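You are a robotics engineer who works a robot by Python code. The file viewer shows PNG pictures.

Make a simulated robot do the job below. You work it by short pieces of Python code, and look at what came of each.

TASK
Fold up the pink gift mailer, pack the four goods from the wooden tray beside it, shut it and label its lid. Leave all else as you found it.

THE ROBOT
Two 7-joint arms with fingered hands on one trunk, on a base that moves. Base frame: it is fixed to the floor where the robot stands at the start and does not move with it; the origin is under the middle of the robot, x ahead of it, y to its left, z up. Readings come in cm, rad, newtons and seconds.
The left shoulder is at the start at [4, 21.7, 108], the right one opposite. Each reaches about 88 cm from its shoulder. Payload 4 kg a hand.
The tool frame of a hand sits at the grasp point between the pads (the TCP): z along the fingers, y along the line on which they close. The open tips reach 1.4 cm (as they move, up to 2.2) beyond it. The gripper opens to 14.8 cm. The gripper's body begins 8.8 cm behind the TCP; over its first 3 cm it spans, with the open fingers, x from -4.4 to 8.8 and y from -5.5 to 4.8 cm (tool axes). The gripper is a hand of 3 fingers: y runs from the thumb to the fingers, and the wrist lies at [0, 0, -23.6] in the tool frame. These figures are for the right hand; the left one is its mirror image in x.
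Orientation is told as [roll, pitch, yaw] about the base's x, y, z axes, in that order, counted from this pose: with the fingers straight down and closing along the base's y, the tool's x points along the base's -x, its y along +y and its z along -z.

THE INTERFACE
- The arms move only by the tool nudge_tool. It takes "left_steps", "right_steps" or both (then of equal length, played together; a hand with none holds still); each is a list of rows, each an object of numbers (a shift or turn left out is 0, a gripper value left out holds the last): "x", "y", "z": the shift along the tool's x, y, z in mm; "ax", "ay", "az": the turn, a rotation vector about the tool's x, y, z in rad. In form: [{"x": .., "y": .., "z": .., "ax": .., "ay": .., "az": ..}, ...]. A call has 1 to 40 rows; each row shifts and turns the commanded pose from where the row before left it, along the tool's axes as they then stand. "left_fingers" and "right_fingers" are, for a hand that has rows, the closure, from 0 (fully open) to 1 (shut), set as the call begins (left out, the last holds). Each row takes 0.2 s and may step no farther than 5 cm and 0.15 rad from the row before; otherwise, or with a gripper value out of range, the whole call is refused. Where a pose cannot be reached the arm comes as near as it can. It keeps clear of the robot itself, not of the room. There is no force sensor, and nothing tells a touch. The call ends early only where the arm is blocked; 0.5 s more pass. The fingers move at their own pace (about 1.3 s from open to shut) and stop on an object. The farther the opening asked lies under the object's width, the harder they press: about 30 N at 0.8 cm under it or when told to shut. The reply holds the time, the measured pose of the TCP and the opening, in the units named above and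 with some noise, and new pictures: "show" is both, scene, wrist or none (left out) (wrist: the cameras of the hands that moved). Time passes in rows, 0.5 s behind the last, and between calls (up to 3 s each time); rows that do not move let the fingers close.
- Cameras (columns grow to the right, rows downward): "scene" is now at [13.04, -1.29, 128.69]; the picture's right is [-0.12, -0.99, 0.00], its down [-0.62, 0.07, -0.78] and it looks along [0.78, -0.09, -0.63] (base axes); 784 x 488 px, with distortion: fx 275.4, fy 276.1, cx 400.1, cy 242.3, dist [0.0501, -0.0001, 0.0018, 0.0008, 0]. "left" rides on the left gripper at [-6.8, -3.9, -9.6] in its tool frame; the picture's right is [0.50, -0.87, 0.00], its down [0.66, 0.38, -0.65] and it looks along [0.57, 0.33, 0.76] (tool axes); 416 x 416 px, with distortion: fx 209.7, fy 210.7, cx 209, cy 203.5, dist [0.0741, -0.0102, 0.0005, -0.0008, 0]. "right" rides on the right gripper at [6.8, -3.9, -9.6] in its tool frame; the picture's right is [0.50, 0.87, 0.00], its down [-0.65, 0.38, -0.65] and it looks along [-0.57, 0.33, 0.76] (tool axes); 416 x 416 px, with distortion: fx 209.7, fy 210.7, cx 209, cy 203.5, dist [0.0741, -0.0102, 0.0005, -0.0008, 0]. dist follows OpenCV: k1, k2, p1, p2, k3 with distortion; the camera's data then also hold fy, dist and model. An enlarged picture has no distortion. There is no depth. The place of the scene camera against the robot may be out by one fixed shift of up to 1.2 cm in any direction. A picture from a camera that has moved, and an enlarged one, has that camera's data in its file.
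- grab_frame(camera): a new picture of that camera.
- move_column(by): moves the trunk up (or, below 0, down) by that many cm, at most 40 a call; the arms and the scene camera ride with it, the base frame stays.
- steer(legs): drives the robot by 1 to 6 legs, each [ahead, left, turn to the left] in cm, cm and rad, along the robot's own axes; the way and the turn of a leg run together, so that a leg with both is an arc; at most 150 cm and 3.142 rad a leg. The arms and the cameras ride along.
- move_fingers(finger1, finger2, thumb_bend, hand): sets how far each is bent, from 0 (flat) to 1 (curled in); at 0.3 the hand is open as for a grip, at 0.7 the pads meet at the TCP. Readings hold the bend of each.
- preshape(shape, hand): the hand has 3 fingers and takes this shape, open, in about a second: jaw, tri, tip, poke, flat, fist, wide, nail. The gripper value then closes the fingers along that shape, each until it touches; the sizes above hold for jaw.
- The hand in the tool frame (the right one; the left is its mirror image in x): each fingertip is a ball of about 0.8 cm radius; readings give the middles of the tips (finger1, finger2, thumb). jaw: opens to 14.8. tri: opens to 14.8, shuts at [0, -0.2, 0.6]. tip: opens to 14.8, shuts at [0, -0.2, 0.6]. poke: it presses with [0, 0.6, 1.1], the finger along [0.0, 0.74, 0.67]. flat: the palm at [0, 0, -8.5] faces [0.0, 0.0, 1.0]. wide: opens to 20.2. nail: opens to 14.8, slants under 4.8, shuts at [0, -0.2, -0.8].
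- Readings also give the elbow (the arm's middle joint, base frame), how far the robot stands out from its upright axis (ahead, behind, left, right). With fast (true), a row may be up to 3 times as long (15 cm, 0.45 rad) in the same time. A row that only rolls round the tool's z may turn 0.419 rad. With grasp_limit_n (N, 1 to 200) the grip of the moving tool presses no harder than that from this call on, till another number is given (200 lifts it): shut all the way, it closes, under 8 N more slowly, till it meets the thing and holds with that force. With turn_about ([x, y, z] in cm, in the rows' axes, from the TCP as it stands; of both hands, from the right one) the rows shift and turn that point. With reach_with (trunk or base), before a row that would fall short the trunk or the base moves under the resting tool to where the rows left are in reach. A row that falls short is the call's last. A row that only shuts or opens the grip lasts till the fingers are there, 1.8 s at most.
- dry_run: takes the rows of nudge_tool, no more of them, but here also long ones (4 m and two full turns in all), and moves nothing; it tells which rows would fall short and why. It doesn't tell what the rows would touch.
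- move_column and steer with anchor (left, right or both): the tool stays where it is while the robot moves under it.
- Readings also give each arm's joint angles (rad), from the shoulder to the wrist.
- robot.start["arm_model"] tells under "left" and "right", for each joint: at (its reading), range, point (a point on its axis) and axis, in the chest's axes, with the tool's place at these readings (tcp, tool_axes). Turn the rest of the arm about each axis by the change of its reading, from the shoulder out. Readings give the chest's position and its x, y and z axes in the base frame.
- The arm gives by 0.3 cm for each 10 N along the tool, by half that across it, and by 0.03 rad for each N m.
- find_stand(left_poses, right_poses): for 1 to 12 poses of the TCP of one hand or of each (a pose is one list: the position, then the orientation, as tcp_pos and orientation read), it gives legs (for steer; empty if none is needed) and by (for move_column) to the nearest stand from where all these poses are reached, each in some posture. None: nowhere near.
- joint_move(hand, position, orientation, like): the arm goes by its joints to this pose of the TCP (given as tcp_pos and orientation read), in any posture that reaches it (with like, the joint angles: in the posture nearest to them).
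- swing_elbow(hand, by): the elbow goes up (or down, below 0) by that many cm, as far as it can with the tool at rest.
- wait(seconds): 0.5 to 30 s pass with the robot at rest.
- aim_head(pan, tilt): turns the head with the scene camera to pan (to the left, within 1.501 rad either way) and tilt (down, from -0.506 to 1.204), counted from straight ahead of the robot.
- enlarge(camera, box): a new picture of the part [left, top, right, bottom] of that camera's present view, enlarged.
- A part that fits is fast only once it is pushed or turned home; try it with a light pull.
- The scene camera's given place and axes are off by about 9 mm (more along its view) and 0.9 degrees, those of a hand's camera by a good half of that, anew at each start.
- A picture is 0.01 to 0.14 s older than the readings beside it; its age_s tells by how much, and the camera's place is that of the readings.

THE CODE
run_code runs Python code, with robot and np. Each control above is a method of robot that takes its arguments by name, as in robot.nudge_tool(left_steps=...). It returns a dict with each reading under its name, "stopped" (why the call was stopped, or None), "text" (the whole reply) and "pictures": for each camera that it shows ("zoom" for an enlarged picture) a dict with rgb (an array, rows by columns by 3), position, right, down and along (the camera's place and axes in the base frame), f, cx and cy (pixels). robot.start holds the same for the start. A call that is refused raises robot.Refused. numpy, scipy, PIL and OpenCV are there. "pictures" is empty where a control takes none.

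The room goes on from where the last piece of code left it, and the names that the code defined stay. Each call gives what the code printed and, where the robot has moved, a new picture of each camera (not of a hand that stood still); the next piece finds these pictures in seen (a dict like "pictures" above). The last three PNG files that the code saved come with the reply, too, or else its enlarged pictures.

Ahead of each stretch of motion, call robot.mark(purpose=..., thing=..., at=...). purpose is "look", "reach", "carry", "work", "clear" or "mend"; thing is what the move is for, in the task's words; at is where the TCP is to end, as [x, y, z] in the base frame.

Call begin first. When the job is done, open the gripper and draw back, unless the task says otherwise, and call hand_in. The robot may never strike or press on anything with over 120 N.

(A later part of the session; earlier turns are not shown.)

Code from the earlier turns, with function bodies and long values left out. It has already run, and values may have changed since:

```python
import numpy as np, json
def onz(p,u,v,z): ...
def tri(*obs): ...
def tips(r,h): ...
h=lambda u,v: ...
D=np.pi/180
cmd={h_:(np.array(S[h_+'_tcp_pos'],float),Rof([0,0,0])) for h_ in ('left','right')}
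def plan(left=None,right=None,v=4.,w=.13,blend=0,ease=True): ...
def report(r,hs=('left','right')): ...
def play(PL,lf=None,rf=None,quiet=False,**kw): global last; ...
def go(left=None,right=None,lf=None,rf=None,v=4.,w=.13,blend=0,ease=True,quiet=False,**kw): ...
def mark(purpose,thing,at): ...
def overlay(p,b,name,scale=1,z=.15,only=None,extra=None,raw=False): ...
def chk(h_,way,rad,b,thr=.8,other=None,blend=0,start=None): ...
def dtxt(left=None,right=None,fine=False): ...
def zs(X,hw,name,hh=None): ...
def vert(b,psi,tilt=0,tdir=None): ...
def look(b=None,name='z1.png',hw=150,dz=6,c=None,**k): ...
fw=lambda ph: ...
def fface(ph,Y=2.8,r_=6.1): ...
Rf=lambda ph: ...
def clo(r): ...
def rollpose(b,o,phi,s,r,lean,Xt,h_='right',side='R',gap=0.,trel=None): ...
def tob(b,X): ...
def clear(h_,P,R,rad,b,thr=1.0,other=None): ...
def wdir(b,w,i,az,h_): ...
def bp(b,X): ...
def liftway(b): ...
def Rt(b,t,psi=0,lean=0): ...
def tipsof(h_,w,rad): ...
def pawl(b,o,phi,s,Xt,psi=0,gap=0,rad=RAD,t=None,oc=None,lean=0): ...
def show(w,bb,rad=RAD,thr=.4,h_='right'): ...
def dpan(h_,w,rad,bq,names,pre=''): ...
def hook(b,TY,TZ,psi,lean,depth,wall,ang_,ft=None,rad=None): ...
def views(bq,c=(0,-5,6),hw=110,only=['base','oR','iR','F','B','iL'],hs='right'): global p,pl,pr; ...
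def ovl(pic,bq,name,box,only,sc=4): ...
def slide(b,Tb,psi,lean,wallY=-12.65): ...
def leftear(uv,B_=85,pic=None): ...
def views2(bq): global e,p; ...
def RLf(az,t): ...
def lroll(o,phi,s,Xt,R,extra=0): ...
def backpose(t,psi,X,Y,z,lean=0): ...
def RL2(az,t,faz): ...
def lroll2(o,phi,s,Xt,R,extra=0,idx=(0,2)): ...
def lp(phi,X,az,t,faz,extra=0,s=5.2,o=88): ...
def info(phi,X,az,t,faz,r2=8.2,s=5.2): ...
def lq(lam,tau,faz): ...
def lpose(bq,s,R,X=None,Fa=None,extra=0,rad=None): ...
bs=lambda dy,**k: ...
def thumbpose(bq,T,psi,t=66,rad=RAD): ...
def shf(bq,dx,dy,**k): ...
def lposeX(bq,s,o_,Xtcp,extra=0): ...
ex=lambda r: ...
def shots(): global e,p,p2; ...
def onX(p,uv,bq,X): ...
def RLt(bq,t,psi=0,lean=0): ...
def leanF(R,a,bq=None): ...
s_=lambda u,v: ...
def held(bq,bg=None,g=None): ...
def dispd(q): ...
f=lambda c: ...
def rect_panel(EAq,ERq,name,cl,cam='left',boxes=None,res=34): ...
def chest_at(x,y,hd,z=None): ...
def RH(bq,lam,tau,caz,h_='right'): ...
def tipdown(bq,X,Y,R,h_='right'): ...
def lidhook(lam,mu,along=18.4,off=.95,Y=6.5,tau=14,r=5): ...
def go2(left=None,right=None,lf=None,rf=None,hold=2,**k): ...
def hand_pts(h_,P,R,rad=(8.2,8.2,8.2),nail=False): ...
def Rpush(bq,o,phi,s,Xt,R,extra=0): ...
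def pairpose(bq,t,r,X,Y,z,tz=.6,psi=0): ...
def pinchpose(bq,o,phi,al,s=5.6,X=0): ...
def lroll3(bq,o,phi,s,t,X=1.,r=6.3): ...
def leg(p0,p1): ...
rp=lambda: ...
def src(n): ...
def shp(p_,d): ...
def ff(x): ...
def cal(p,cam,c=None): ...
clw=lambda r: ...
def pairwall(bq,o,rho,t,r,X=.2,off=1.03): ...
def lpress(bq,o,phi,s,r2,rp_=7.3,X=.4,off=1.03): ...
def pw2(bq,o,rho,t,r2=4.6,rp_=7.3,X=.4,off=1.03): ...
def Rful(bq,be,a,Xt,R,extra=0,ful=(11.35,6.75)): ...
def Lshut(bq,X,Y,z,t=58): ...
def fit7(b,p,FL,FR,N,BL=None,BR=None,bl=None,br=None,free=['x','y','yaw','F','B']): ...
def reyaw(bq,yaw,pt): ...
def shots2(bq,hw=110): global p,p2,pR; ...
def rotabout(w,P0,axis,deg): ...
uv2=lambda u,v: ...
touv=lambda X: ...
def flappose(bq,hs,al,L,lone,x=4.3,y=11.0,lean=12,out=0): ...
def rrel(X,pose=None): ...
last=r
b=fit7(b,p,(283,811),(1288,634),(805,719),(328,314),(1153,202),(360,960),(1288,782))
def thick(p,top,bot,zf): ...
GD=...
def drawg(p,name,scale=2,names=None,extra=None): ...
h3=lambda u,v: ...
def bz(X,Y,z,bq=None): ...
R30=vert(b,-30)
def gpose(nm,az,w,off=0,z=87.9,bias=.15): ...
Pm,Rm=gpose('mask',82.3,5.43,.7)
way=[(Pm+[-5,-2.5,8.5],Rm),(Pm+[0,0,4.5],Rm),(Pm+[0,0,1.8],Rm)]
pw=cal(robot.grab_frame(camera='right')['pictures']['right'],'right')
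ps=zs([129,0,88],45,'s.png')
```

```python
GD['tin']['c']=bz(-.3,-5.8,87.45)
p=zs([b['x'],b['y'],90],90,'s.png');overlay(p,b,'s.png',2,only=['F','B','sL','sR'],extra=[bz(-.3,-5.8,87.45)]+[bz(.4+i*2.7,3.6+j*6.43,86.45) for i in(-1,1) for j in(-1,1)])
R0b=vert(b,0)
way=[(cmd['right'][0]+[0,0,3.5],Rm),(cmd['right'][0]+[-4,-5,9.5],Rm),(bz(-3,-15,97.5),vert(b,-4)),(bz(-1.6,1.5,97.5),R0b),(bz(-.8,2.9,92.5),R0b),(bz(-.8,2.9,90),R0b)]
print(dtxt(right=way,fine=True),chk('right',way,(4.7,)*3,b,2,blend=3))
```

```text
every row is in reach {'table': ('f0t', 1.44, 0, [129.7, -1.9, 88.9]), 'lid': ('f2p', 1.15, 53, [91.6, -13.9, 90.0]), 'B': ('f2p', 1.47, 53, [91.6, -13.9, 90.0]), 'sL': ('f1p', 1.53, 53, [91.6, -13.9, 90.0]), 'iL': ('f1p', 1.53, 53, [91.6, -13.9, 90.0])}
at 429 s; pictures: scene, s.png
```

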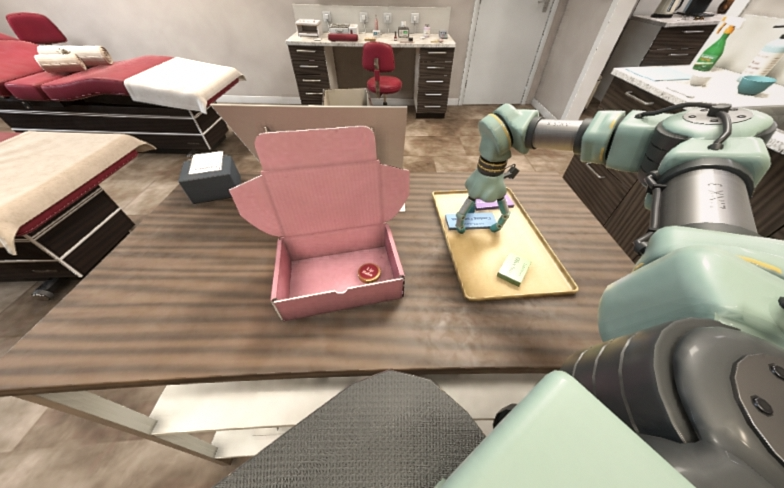

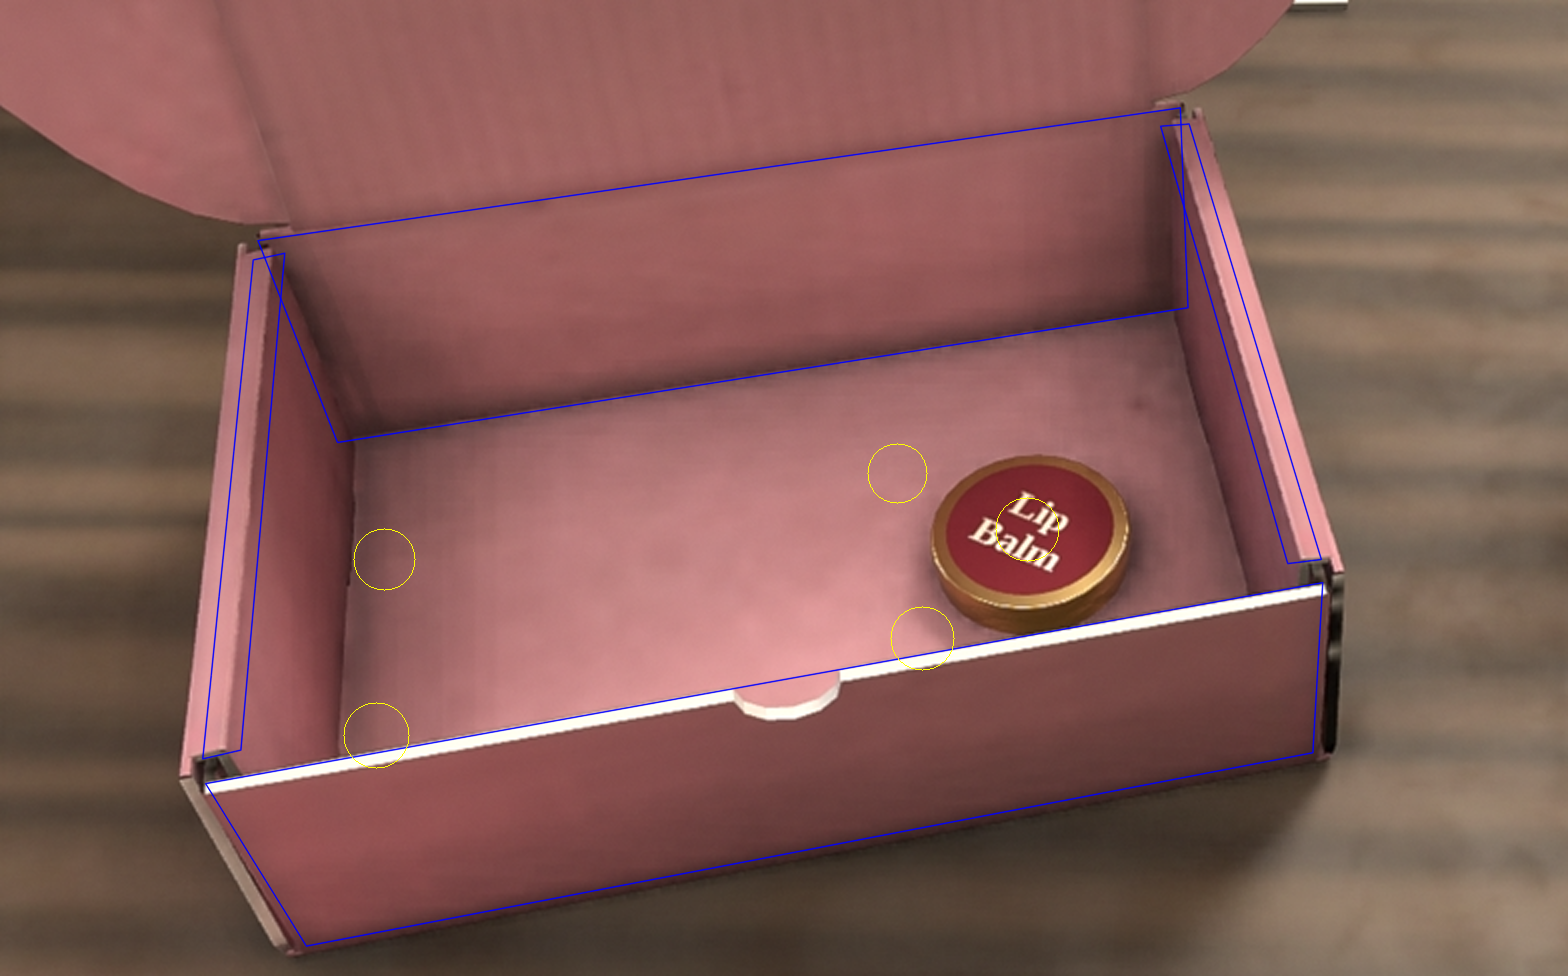

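```python
mark('carry','eye mask',bz(-.8,2.9,87.9))
PL=plan(right=way,v=4,blend=3)['right'];PL+= [(bz(-.8,2.9,z),R0b) for z in (89.2,88.5,88.1,87.9)]
r=play({'right':PL})
pw=cal(robot.grab_frame(camera='right')['pictures']['right'],'right');overlay(pw,b,'w.png',2,only=['base','F','B'])
p=look(b,'s.png',90,only=['F','B'],extra=tips(last,'right'))
```

```text
right tcp [ 91.59 -13.7   87.92] err [0.029 0.211 0.02 ] rot [-0.     0.004 -0.006] gap 6.42 bend [0.58, 0.58, 0.49]
   tips [[94.26, -15.33, 87.4], [89.09, -15.56, 87.43], [91.39, -9.02, 87.37]] q [1.672, 0.599, -1.85, 1.847, -2.023, 1.585, 1.169]
at 435 s; pictures: scene, right, w.png, s.png
```

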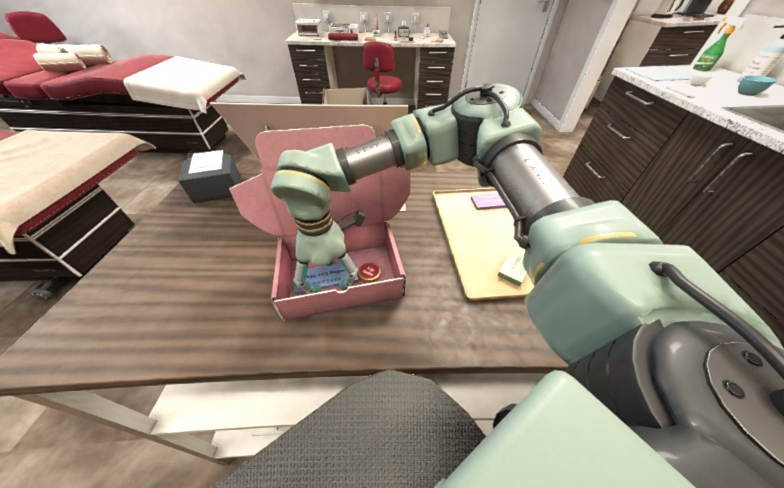

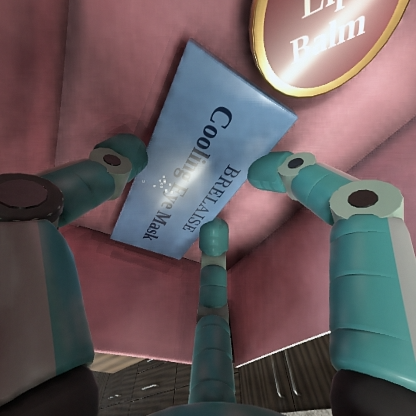

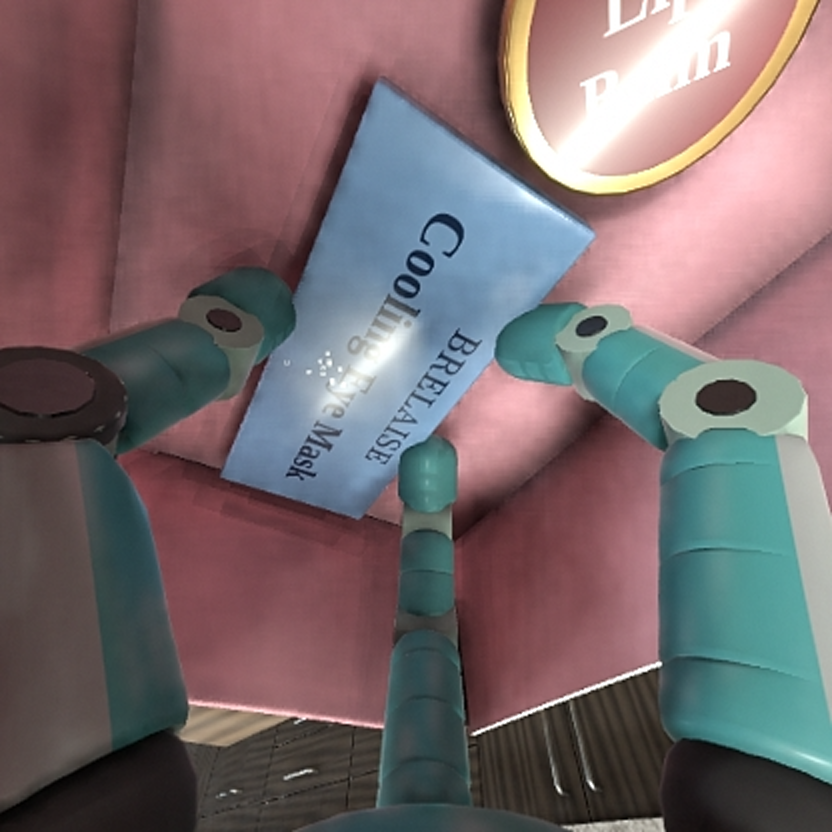

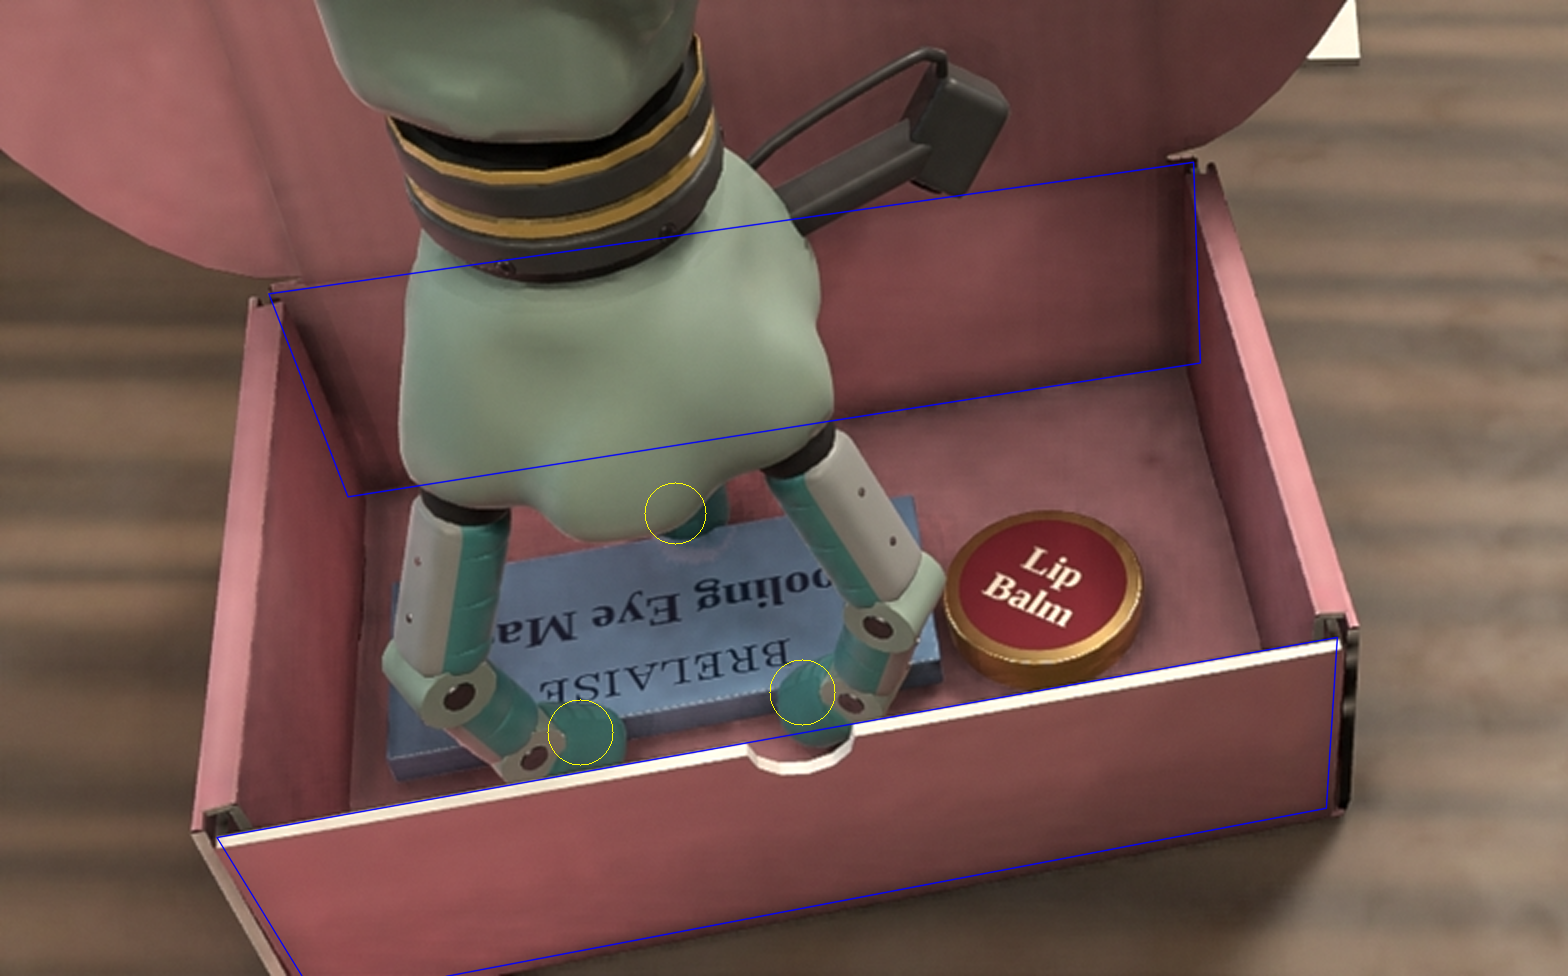

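```python
mark('clear','eye mask',bz(-2.5,-13,98))
r=play({'right':[cmd['right']]},rf=clo(5.15))
Ps,Rs=gpose('salt',87.3,5.35,-.2,bias=.2)
way=[(bz(-1,2.8,93),R0b),(bz(-2,1,97.3),R0b),(bz(-3,-15,97.8),R0b),(Ps+[-9,-6,8.5],Rs),(Ps+[0,0,4.5],Rs),(Ps+[0,0,1.8],Rs)]
print(chk('right',way,(5.35,)*3,b,1.5,blend=3),dtxt(right=way,fine=True))
PL=plan(right=way,v=4,blend=3)['right'];k=next(i for i,w in enumerate(PL) if w[0][0]>108)
r=play({'right':PL[:k]},quiet=True)
mark('reach','bath salt',Ps)
r=play({'right':PL[k:]},rf=clo(5.45))
pw=cal(robot.grab_frame(camera='right')['pictures']['right'],'right');drawg(pw,'w.png',2,extra=tips(last,'right')-[0,0,1.8])
ps=zs([138,6,89],45,'s.png');drawg(ps,'s.png',2,extra=tips(last,'right')-[0,0,1.8])
```

```text
right tcp [ 91.59 -13.7   87.94] err [0.029 0.211 0.04 ] rot [-0.     0.004 -0.006] gap 8.82 bend [0.47, 0.47, 0.46]
   tips [[96.03, -16.2, 87.31], [87.27, -16.46, 87.32], [91.45, -8.42, 87.36]] q [1.672, 0.599, -1.85, 1.848, -2.023, 1.585, 1.169]
{'base': ('f0t', 1.04, 0, [91.6, -13.9, 88.9]), 'B': ('f2p', 0.97, 0, [91.6, -13.9, 88.9]), 'sL': ('f1p', 1.05, 0, [91.6, -13.9, 88.9]), 'iL': ('f1p', 1.05, 0, [91.6, -13.9, 88.9]), 'lid': ('f2p', 0.95, 0, [91.6, -13.9, 88.9]), 'table': ('f0t', 1.39, 0, [91.6, -13.9, 88.9])} every row is in reach
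right tcp [137.86   4.76  89.53] err [ 0.041  0.027 -0.17 ] rot [-0.003  0.    -0.   ] gap 9.29 bend [0.45, 0.45, 0.46]
   tips [[142.47, 1.84, 88.97], [133.04, 2.3, 88.98], [138.13, 10.18, 88.93]] q [1.796, 1.196, -2.073, 0.965, -1.829, 1.651, -0.295]
at 441 s; pictures: scene, right, w.png, s.png
```

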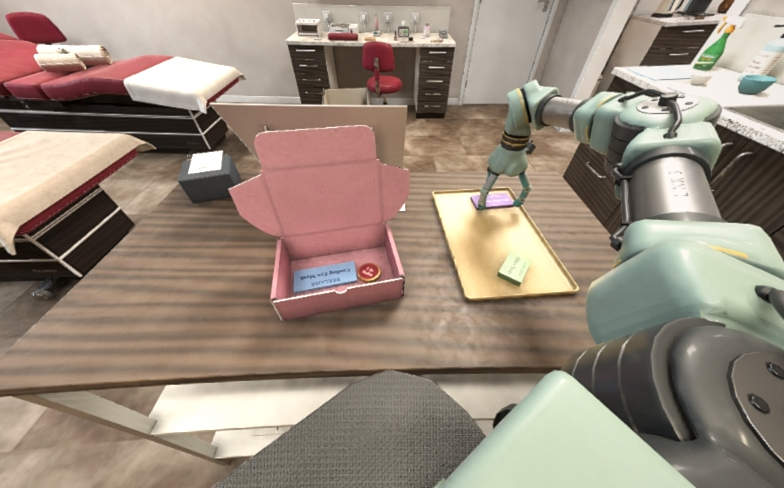

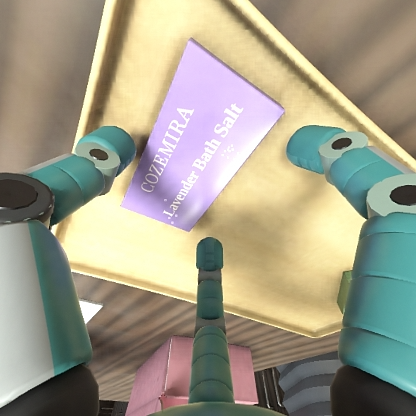

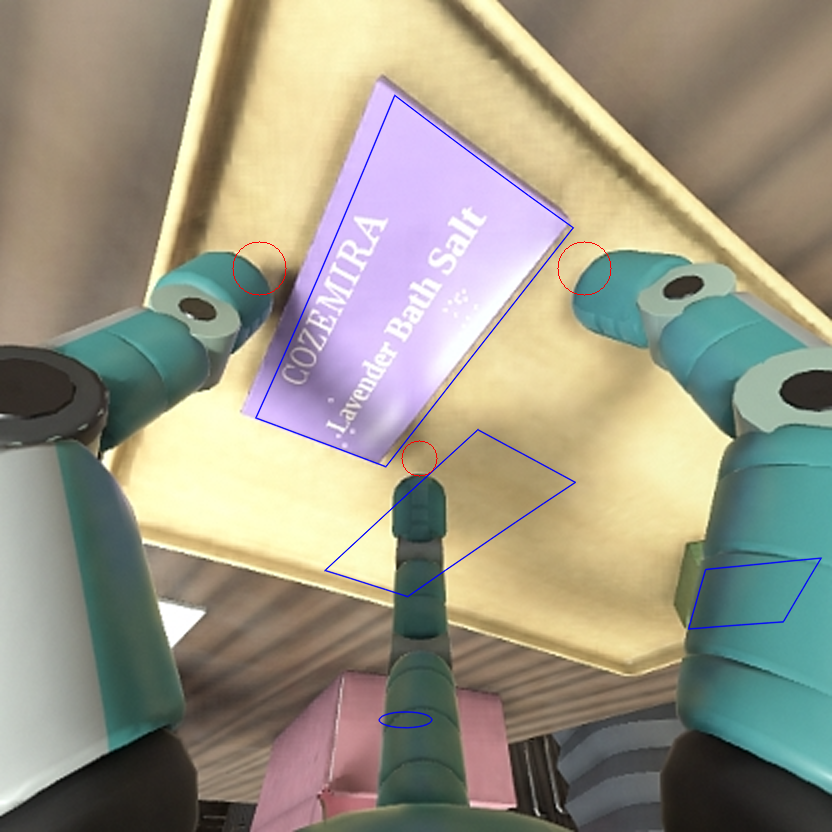

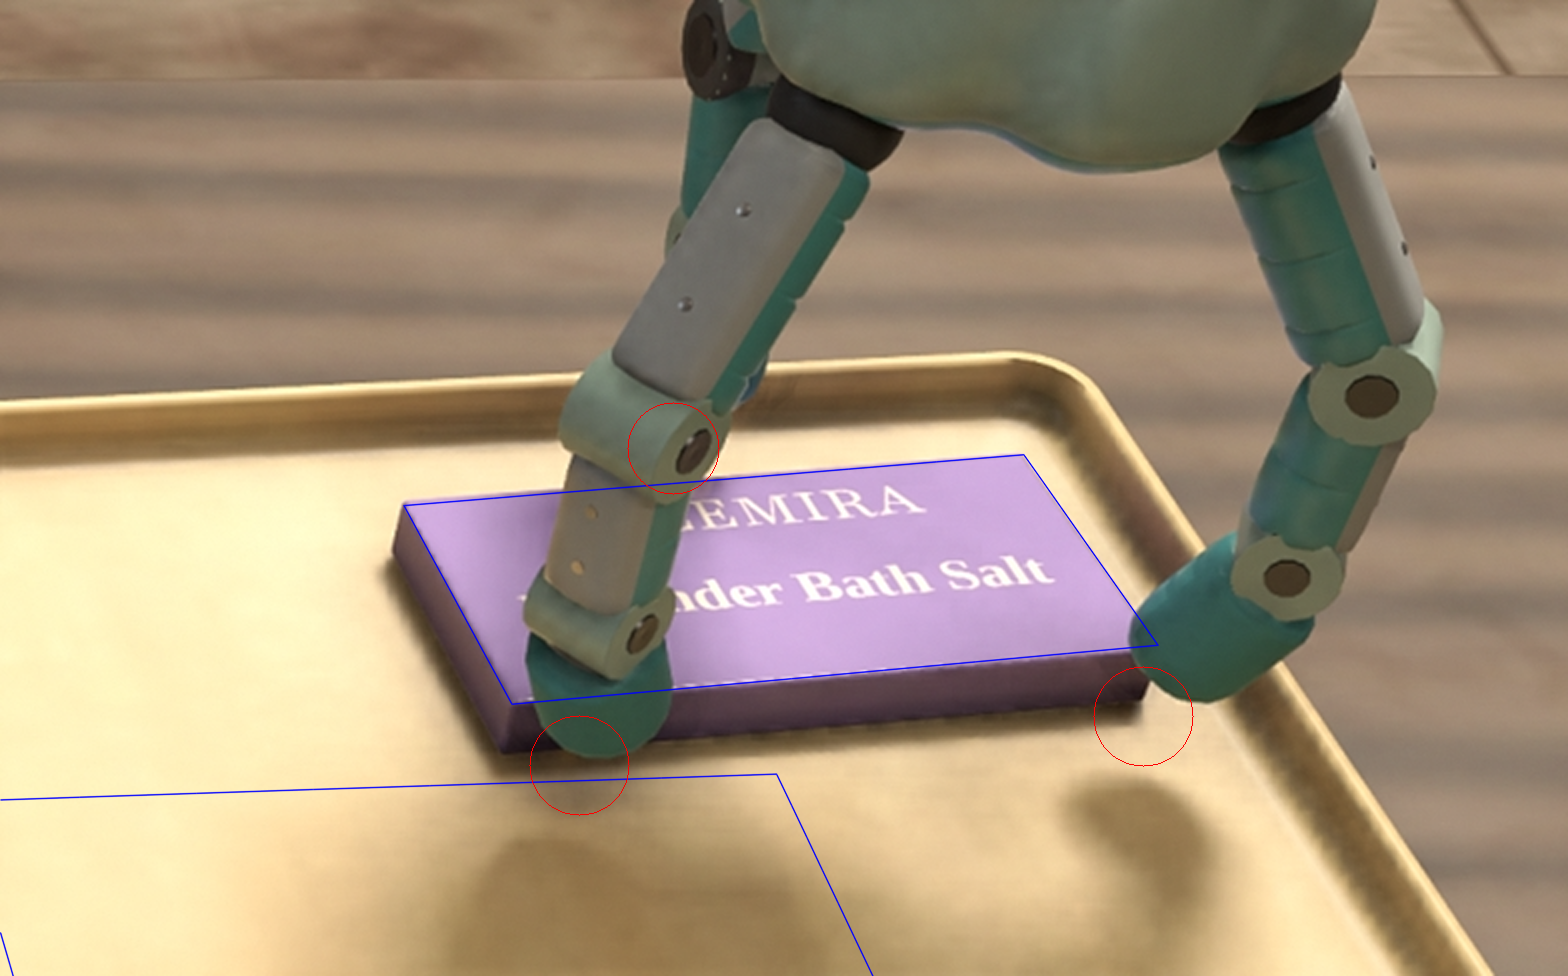

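```python
Ps2=Ps+[.1,.12,.03]
r=go(right=[(Ps2,Rs)],v=1.5)
r=play({'right':[cmd['right']]},rf=1.0,grasp_limit_n=14)
pw=cal(robot.grab_frame(camera='right')['pictures']['right'],'right');drawg(pw,'w.png',2,extra=tips(last,'right'));print(last['right_fingertips'])
p=zs([b['x'],b['y'],90],90,'s.png');overlay(p,b,'s.png',2,only=['F','B'],extra=[bz(.6+i*2.7,3.6+j*6.43,87.45) for i in(-1,1) for j in(-1,1)])
```

```text
right tcp [138.08   4.95  87.91] err [ 0.161  0.097 -0.02 ] rot [-0.003  0.002 -0.   ] gap 9.29 bend [0.45, 0.45, 0.46]
   tips [[142.68, 2.03, 87.34], [133.26, 2.5, 87.37], [138.35, 10.37, 87.31]] q [1.742, 1.187, -2.058, 0.939, -1.798, 1.609, -0.295]
right tcp [137.89   4.89  87.84] err [-0.029  0.037 -0.09 ] rot [-0.005  0.    -0.   ] gap 7.8 bend [0.49, 0.48, 0.49]
   tips [[141.89, 2.29, 87.25], [133.65, 2.7, 87.3], [138.1, 9.58, 87.21]] q [1.74, 1.185, -2.058, 0.939, -1.798, 1.611, -0.293]
[[4.12, 2.4, 0.6], [-4.13, 2.39, 0.55], [-0.01, -4.7, 0.61]]
at 444 s; pictures: scene, right, w.png, s.png
```

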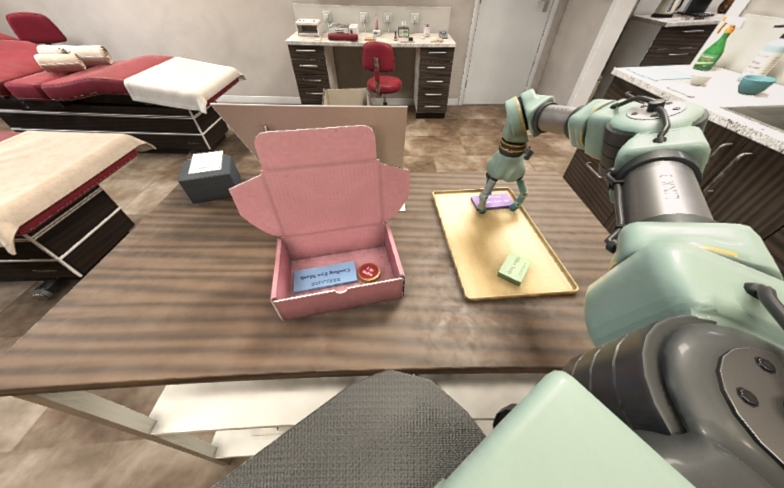

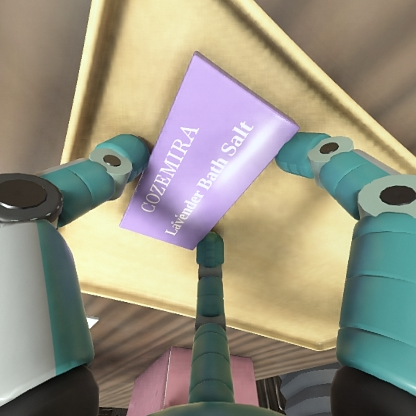

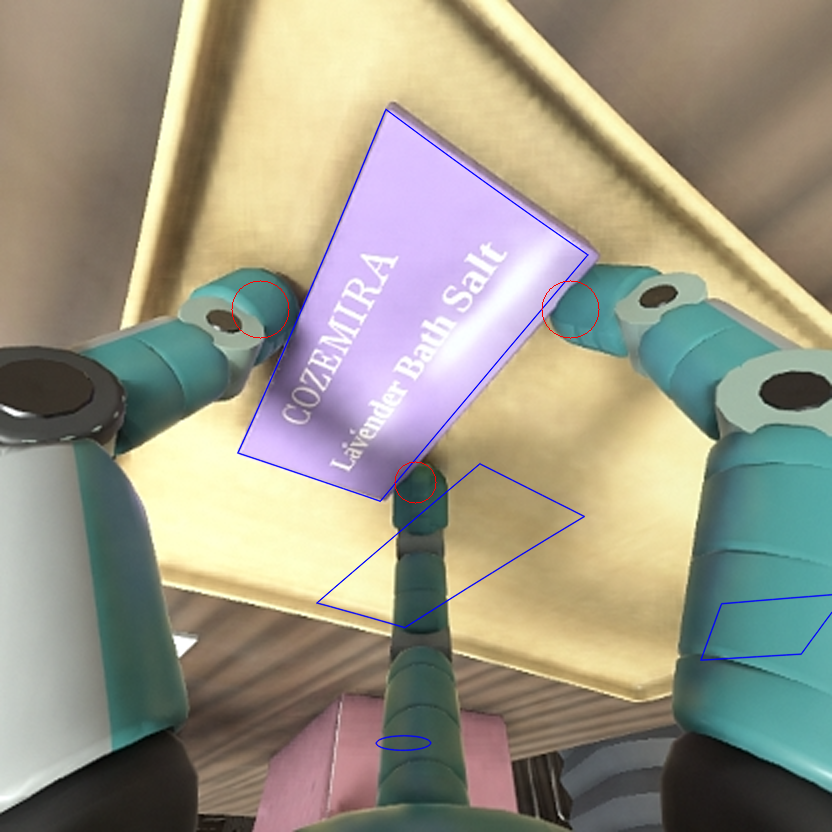

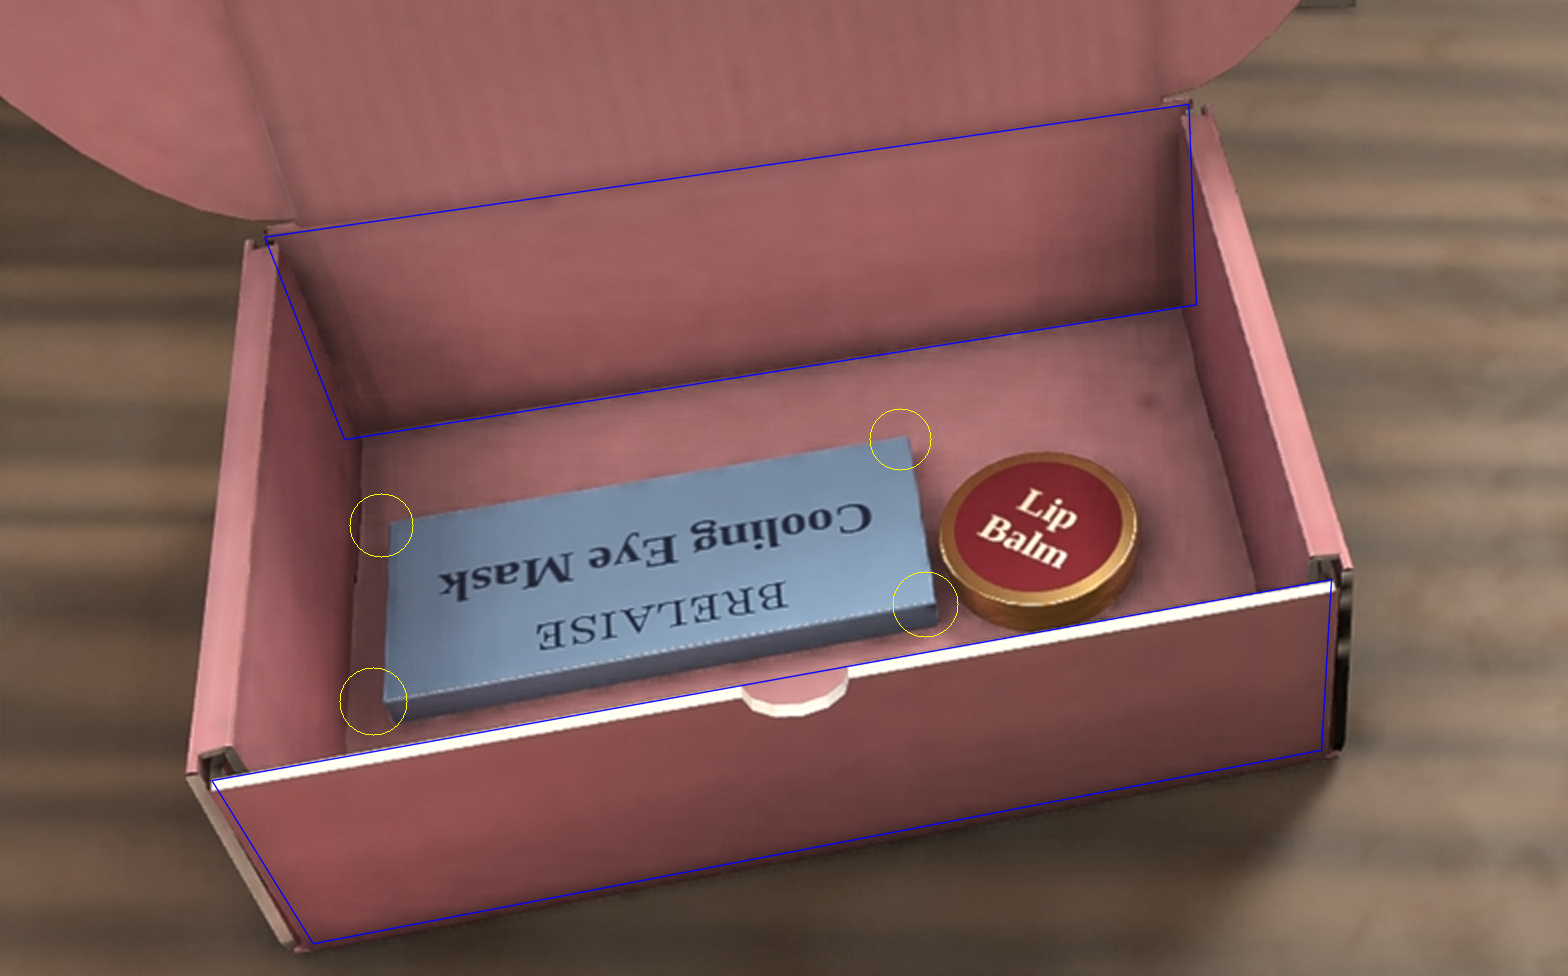

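```python
mark('carry','bath salt',bz(-.75,2.7,88.85))
way=[(cmd['right'][0]+[0,0,3.5],Rs),(cmd['right'][0]+[-6,-6,9.5],Rs),(bz(-3,-15,97.5),vert(b,-2)),(bz(-1.6,1.5,97.5),R0b),(bz(-.75,2.7,93),R0b),(bz(-.75,2.7,91),R0b)]
print(chk('right',way,(4.7,)*3,b,1.2,blend=3))
PL=plan(right=way,v=4,blend=3)['right'];PL+= [(bz(-.75,2.7,z),R0b) for z in (90.2,89.5,89.05,88.85)]
r=play({'right':PL})
p=look(b,'s.png',90,only=['F','B'],extra=tips(last,'right'))
```

```text
{'lid': ('f2p', 1.17, 62, [91.8, -13.9, 91.0])}
right tcp [ 91.75 -13.64  88.88] err [-0.009  0.215  0.03 ] rot [-0.     0.006 -0.004] gap 6.47 bend [0.58, 0.58, 0.49]
   tips [[94.26, -15.44, 88.5], [89.23, -15.49, 88.6], [91.61, -8.94, 88.27]] q [1.702, 0.604, -1.857, 1.852, -1.997, 1.587, 1.157]
at 449 s; pictures: scene, right, s.png
```

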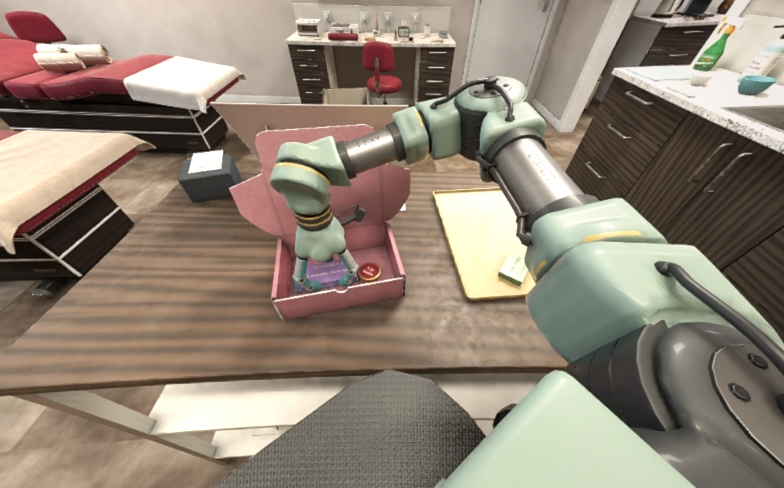

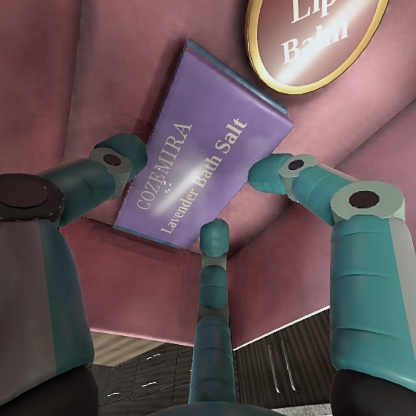

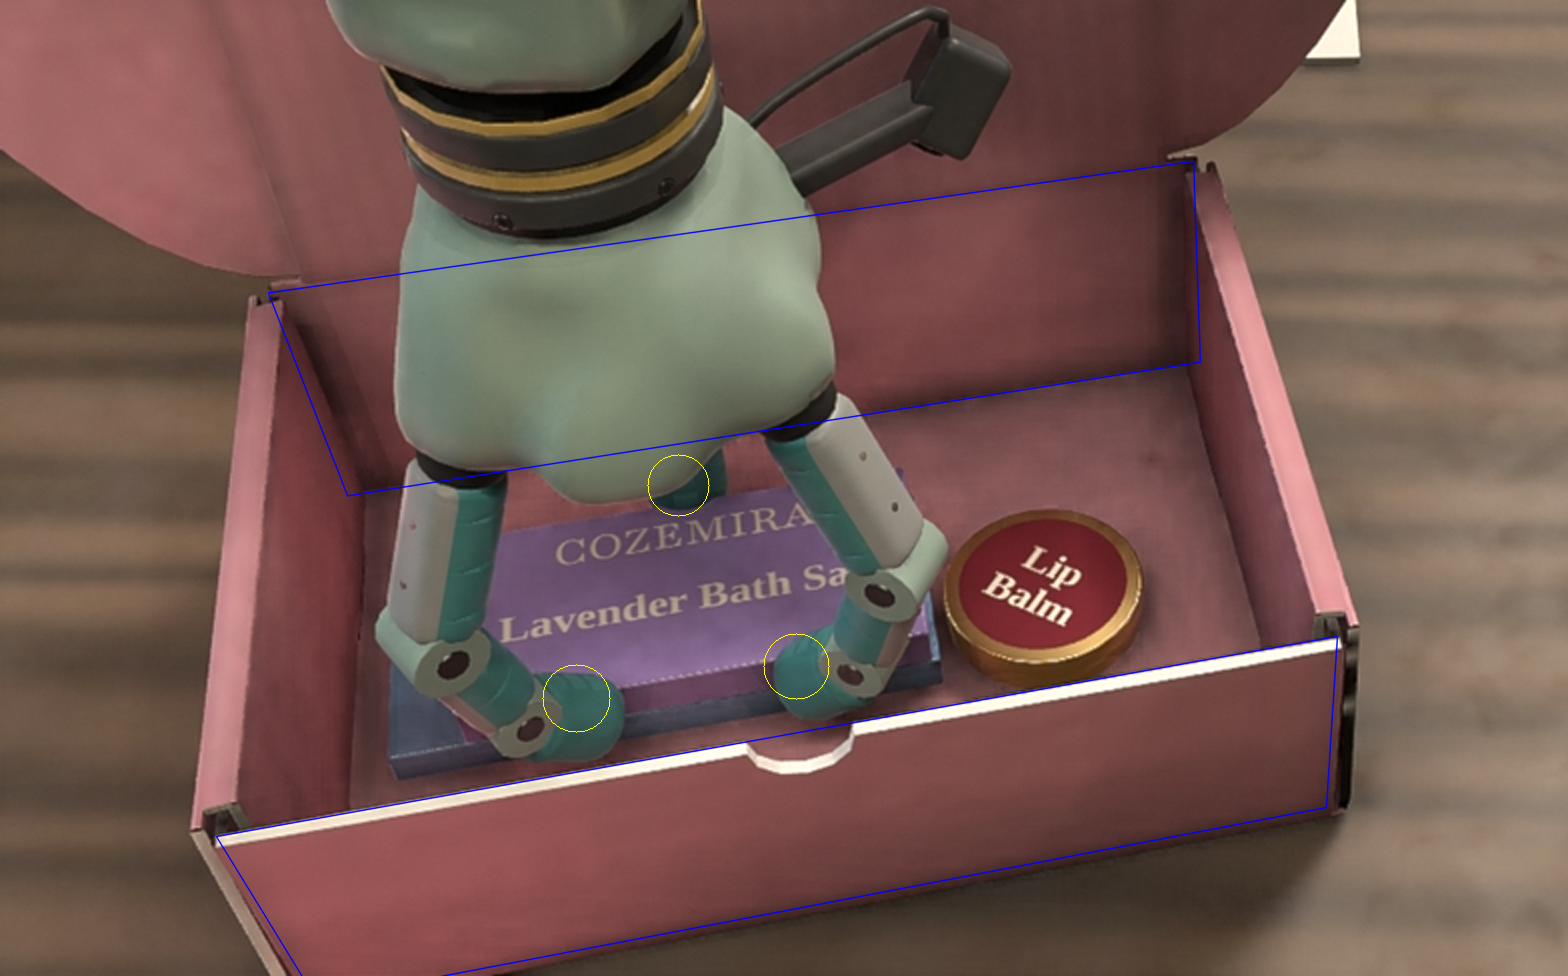

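```python
Po,Ro=gpose('soap',133.3,4.88,0,z=88.05,bias=.7)
way=[(bz(-1,2.6,93.5),R0b),(bz(-2,1,97.3),R0b),(bz(-3.5,-15,97.8),vert(b,12)),(Po+[-7,1,8],vert(b,35)),(Po+[0,0,4.5],Ro),(Po+[0,0,2.0],Ro)]
print(chk('right',way,(5.35,)*3,b,1.5,blend=3),dtxt(right=way+[(Po,Ro)],fine=True))
mark('clear','bath salt',bz(-3.5,-15,97.8))
r=play({'right':[cmd['right']]},rf=clo(5.15))
PL=plan(right=way,v=4,blend=3)['right'];k=next(i for i,w in enumerate(PL) if w[0][0]>108)
r=play({'right':PL[:k]},quiet=True)
mark('reach','soap',Po)
r=play({'right':PL[k:]},rf=clo(5.65))
pw=cal(robot.grab_frame(camera='right')['pictures']['right'],'right');drawg(pw,'w.png',2,names=['soap'],extra=tips(last,'right')-[0,0,2])
ps=zs([132,-19,89],55,'s.png');drawg(ps,'s.png',2,names=['soap'],extra=tips(last,'right')-[0,0,2])
```

```text
{'B': ('f2p', 1.31, 0, [91.8, -13.9, 89.8]), 'lid': ('f2p', 0.97, 0, [91.8, -13.9, 89.8])} every row is in reach
right tcp [ 91.72 -13.6   88.87] err [-0.039  0.255  0.02 ] rot [-0.     0.006 -0.004] gap 8.77 bend [0.47, 0.47, 0.46]
   tips [[96.2, -16.1, 88.35], [87.37, -16.37, 88.29], [91.55, -8.31, 88.28]] q [1.702, 0.602, -1.857, 1.85, -1.997, 1.587, 1.155]
right tcp [133.44 -19.36  89.72] err [-0.019  0.043 -0.33 ] rot [-0.001  0.003 -0.   ] gap 9.53 bend [0.44, 0.44, 0.44]
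   tips [[138.95, -18.06, 89.15], [131.77, -24.67, 89.07], [129.59, -15.16, 89.18]] q [2.162, 1.866, -2.094, 2.169, -2.395, 2.098, -0.703]
at 454 s; pictures: scene, right, w.png, s.png
```

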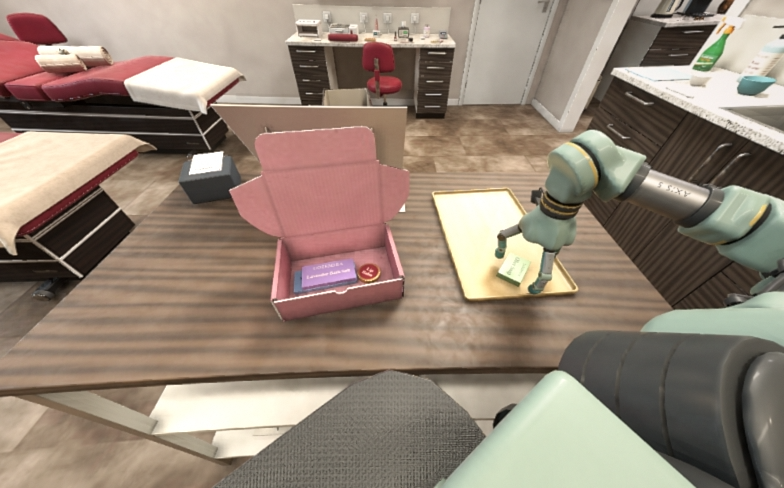

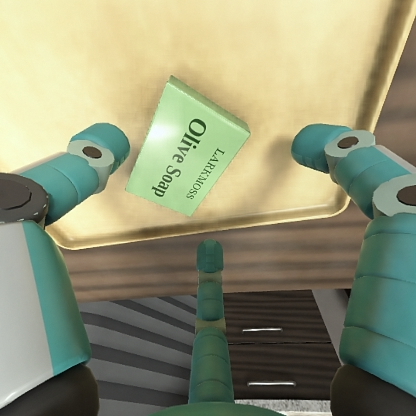

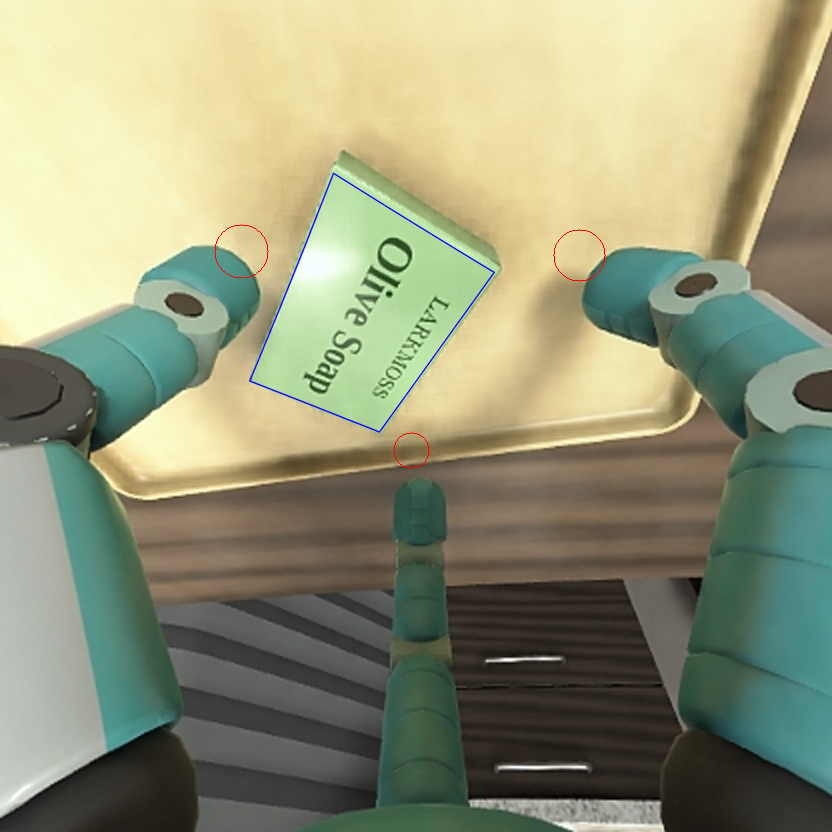

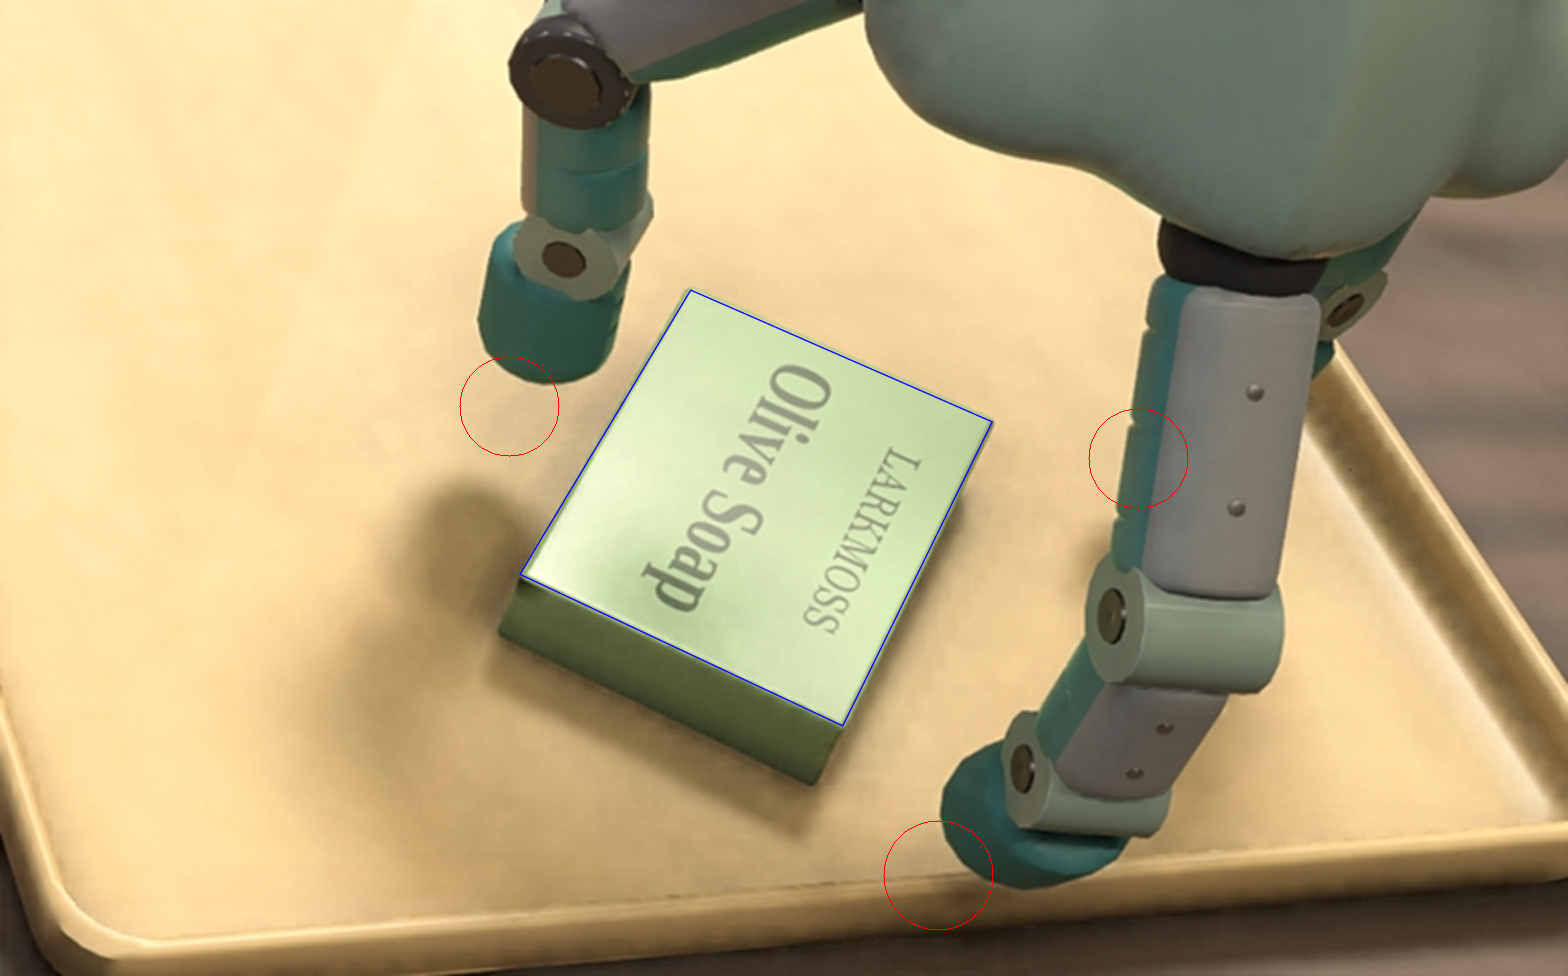

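```python
h2=h
print(onz(ps,*h(950,875),87.6).round(2),onz(ps,*h(950,875),87.3).round(2),onz(pw,*h(412,445),86.5).round(2),onz(pw,*h(412,466),87.6).round(2),onz(pw,*h(412,466),87.3).round(2))
print(tri((ps,*h(75,945)),(pw,*h(125,490))))
```

```text
[131.57 -24.98  87.6 ] [131.78 -24.81  87.3 ] [131.72 -24.9   86.5 ] [131.7  -25.03  87.6 ] [131.59 -25.36  87.3 ]
(array([118.929, -23.329,  87.195]), [0.14951303690223575, 0.1495130369022503])
at 454 s; pictures: none, as the robot has not moved
```

```python
r=robot.move_fingers(finger1=.52,finger2=.52,thumb_bend=.445,hand='right');last=r;report(r,['right'])
T=tips(last,'right');print(last['right_fingertips'])
```

```text
right tcp [133.41 -19.35  89.73] err [-0.049  0.053 -0.32 ] rot [-0.004  0.003 -0.002] gap 7.02 bend [0.52, 0.52, 0.45]
   tips [[137.56, -18.42, 89.13], [132.2, -23.37, 89.17], [129.47, -15.29, 89.16]] q [2.162, 1.862, -2.094, 2.168, -2.391, 2.1, -0.702]
[[3.67, 2.16, 0.58], [-3.63, 2.1, 0.58], [-0.09, -5.66, 0.56]]
at 456 s; pictures: scene, right
```

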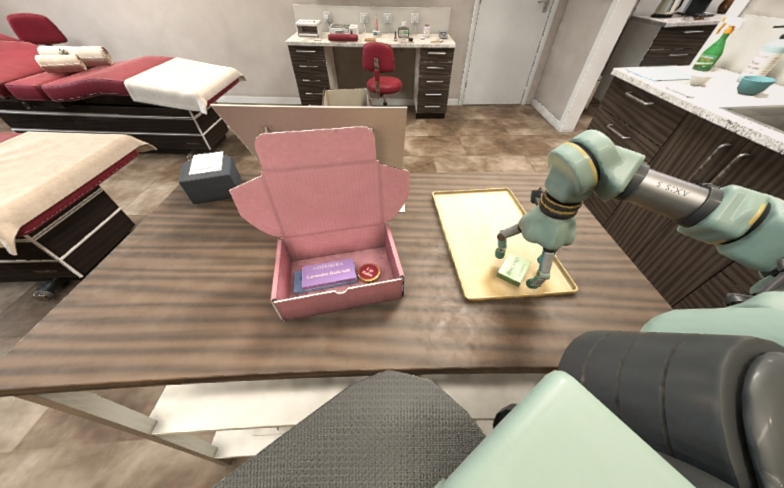

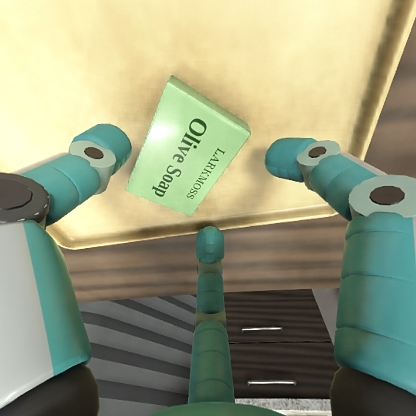

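```python
r=go(right=[(Po+[0,0,.2],Ro)],v=1.5)
r=play({'right':[cmd['right']]},rf=1.0,grasp_limit_n=12)
pw=cal(robot.grab_frame(camera='right')['pictures']['right'],'right');drawg(pw,'w.png',2,names=['soap'],extra=tips(last,'right'));print(last['right_fingertips'])
p=zs([b['x'],b['y'],90],90,'s.png');overlay(p,b,'s.png',2,only=['F','B'],extra=[bz(.6+i*2.67,2.6+j*5.45,88.45) for i in(-1,1) for j in(-1,1)])
```

```text
right tcp [133.38 -19.38  88.08] err [-0.079  0.023 -0.17 ] rot [-0.004  0.003 -0.002] gap 7.02 bend [0.52, 0.52, 0.45]
   tips [[137.53, -18.45, 87.48], [132.17, -23.4, 87.52], [129.44, -15.32, 87.51]] q [2.162, 1.864, -2.155, 2.162, -2.384, 2.021, -0.658]
right tcp [133.38 -19.35  88.1 ] err [-0.079  0.053 -0.15 ] rot [-0.004  0.003 -0.002] gap 6.31 bend [0.59, 0.56, 0.48]
   tips [[136.23, -18.79, 87.5], [132.43, -22.57, 87.53], [129.98, -15.71, 87.55]] q [2.162, 1.862, -2.155, 2.162, -2.384, 2.021, -0.658]
[[2.46, 1.54, 0.59], [-2.89, 1.7, 0.59], [0.01, -4.98, 0.54]]
at 459 s; pictures: scene, right, w.png, s.png
```

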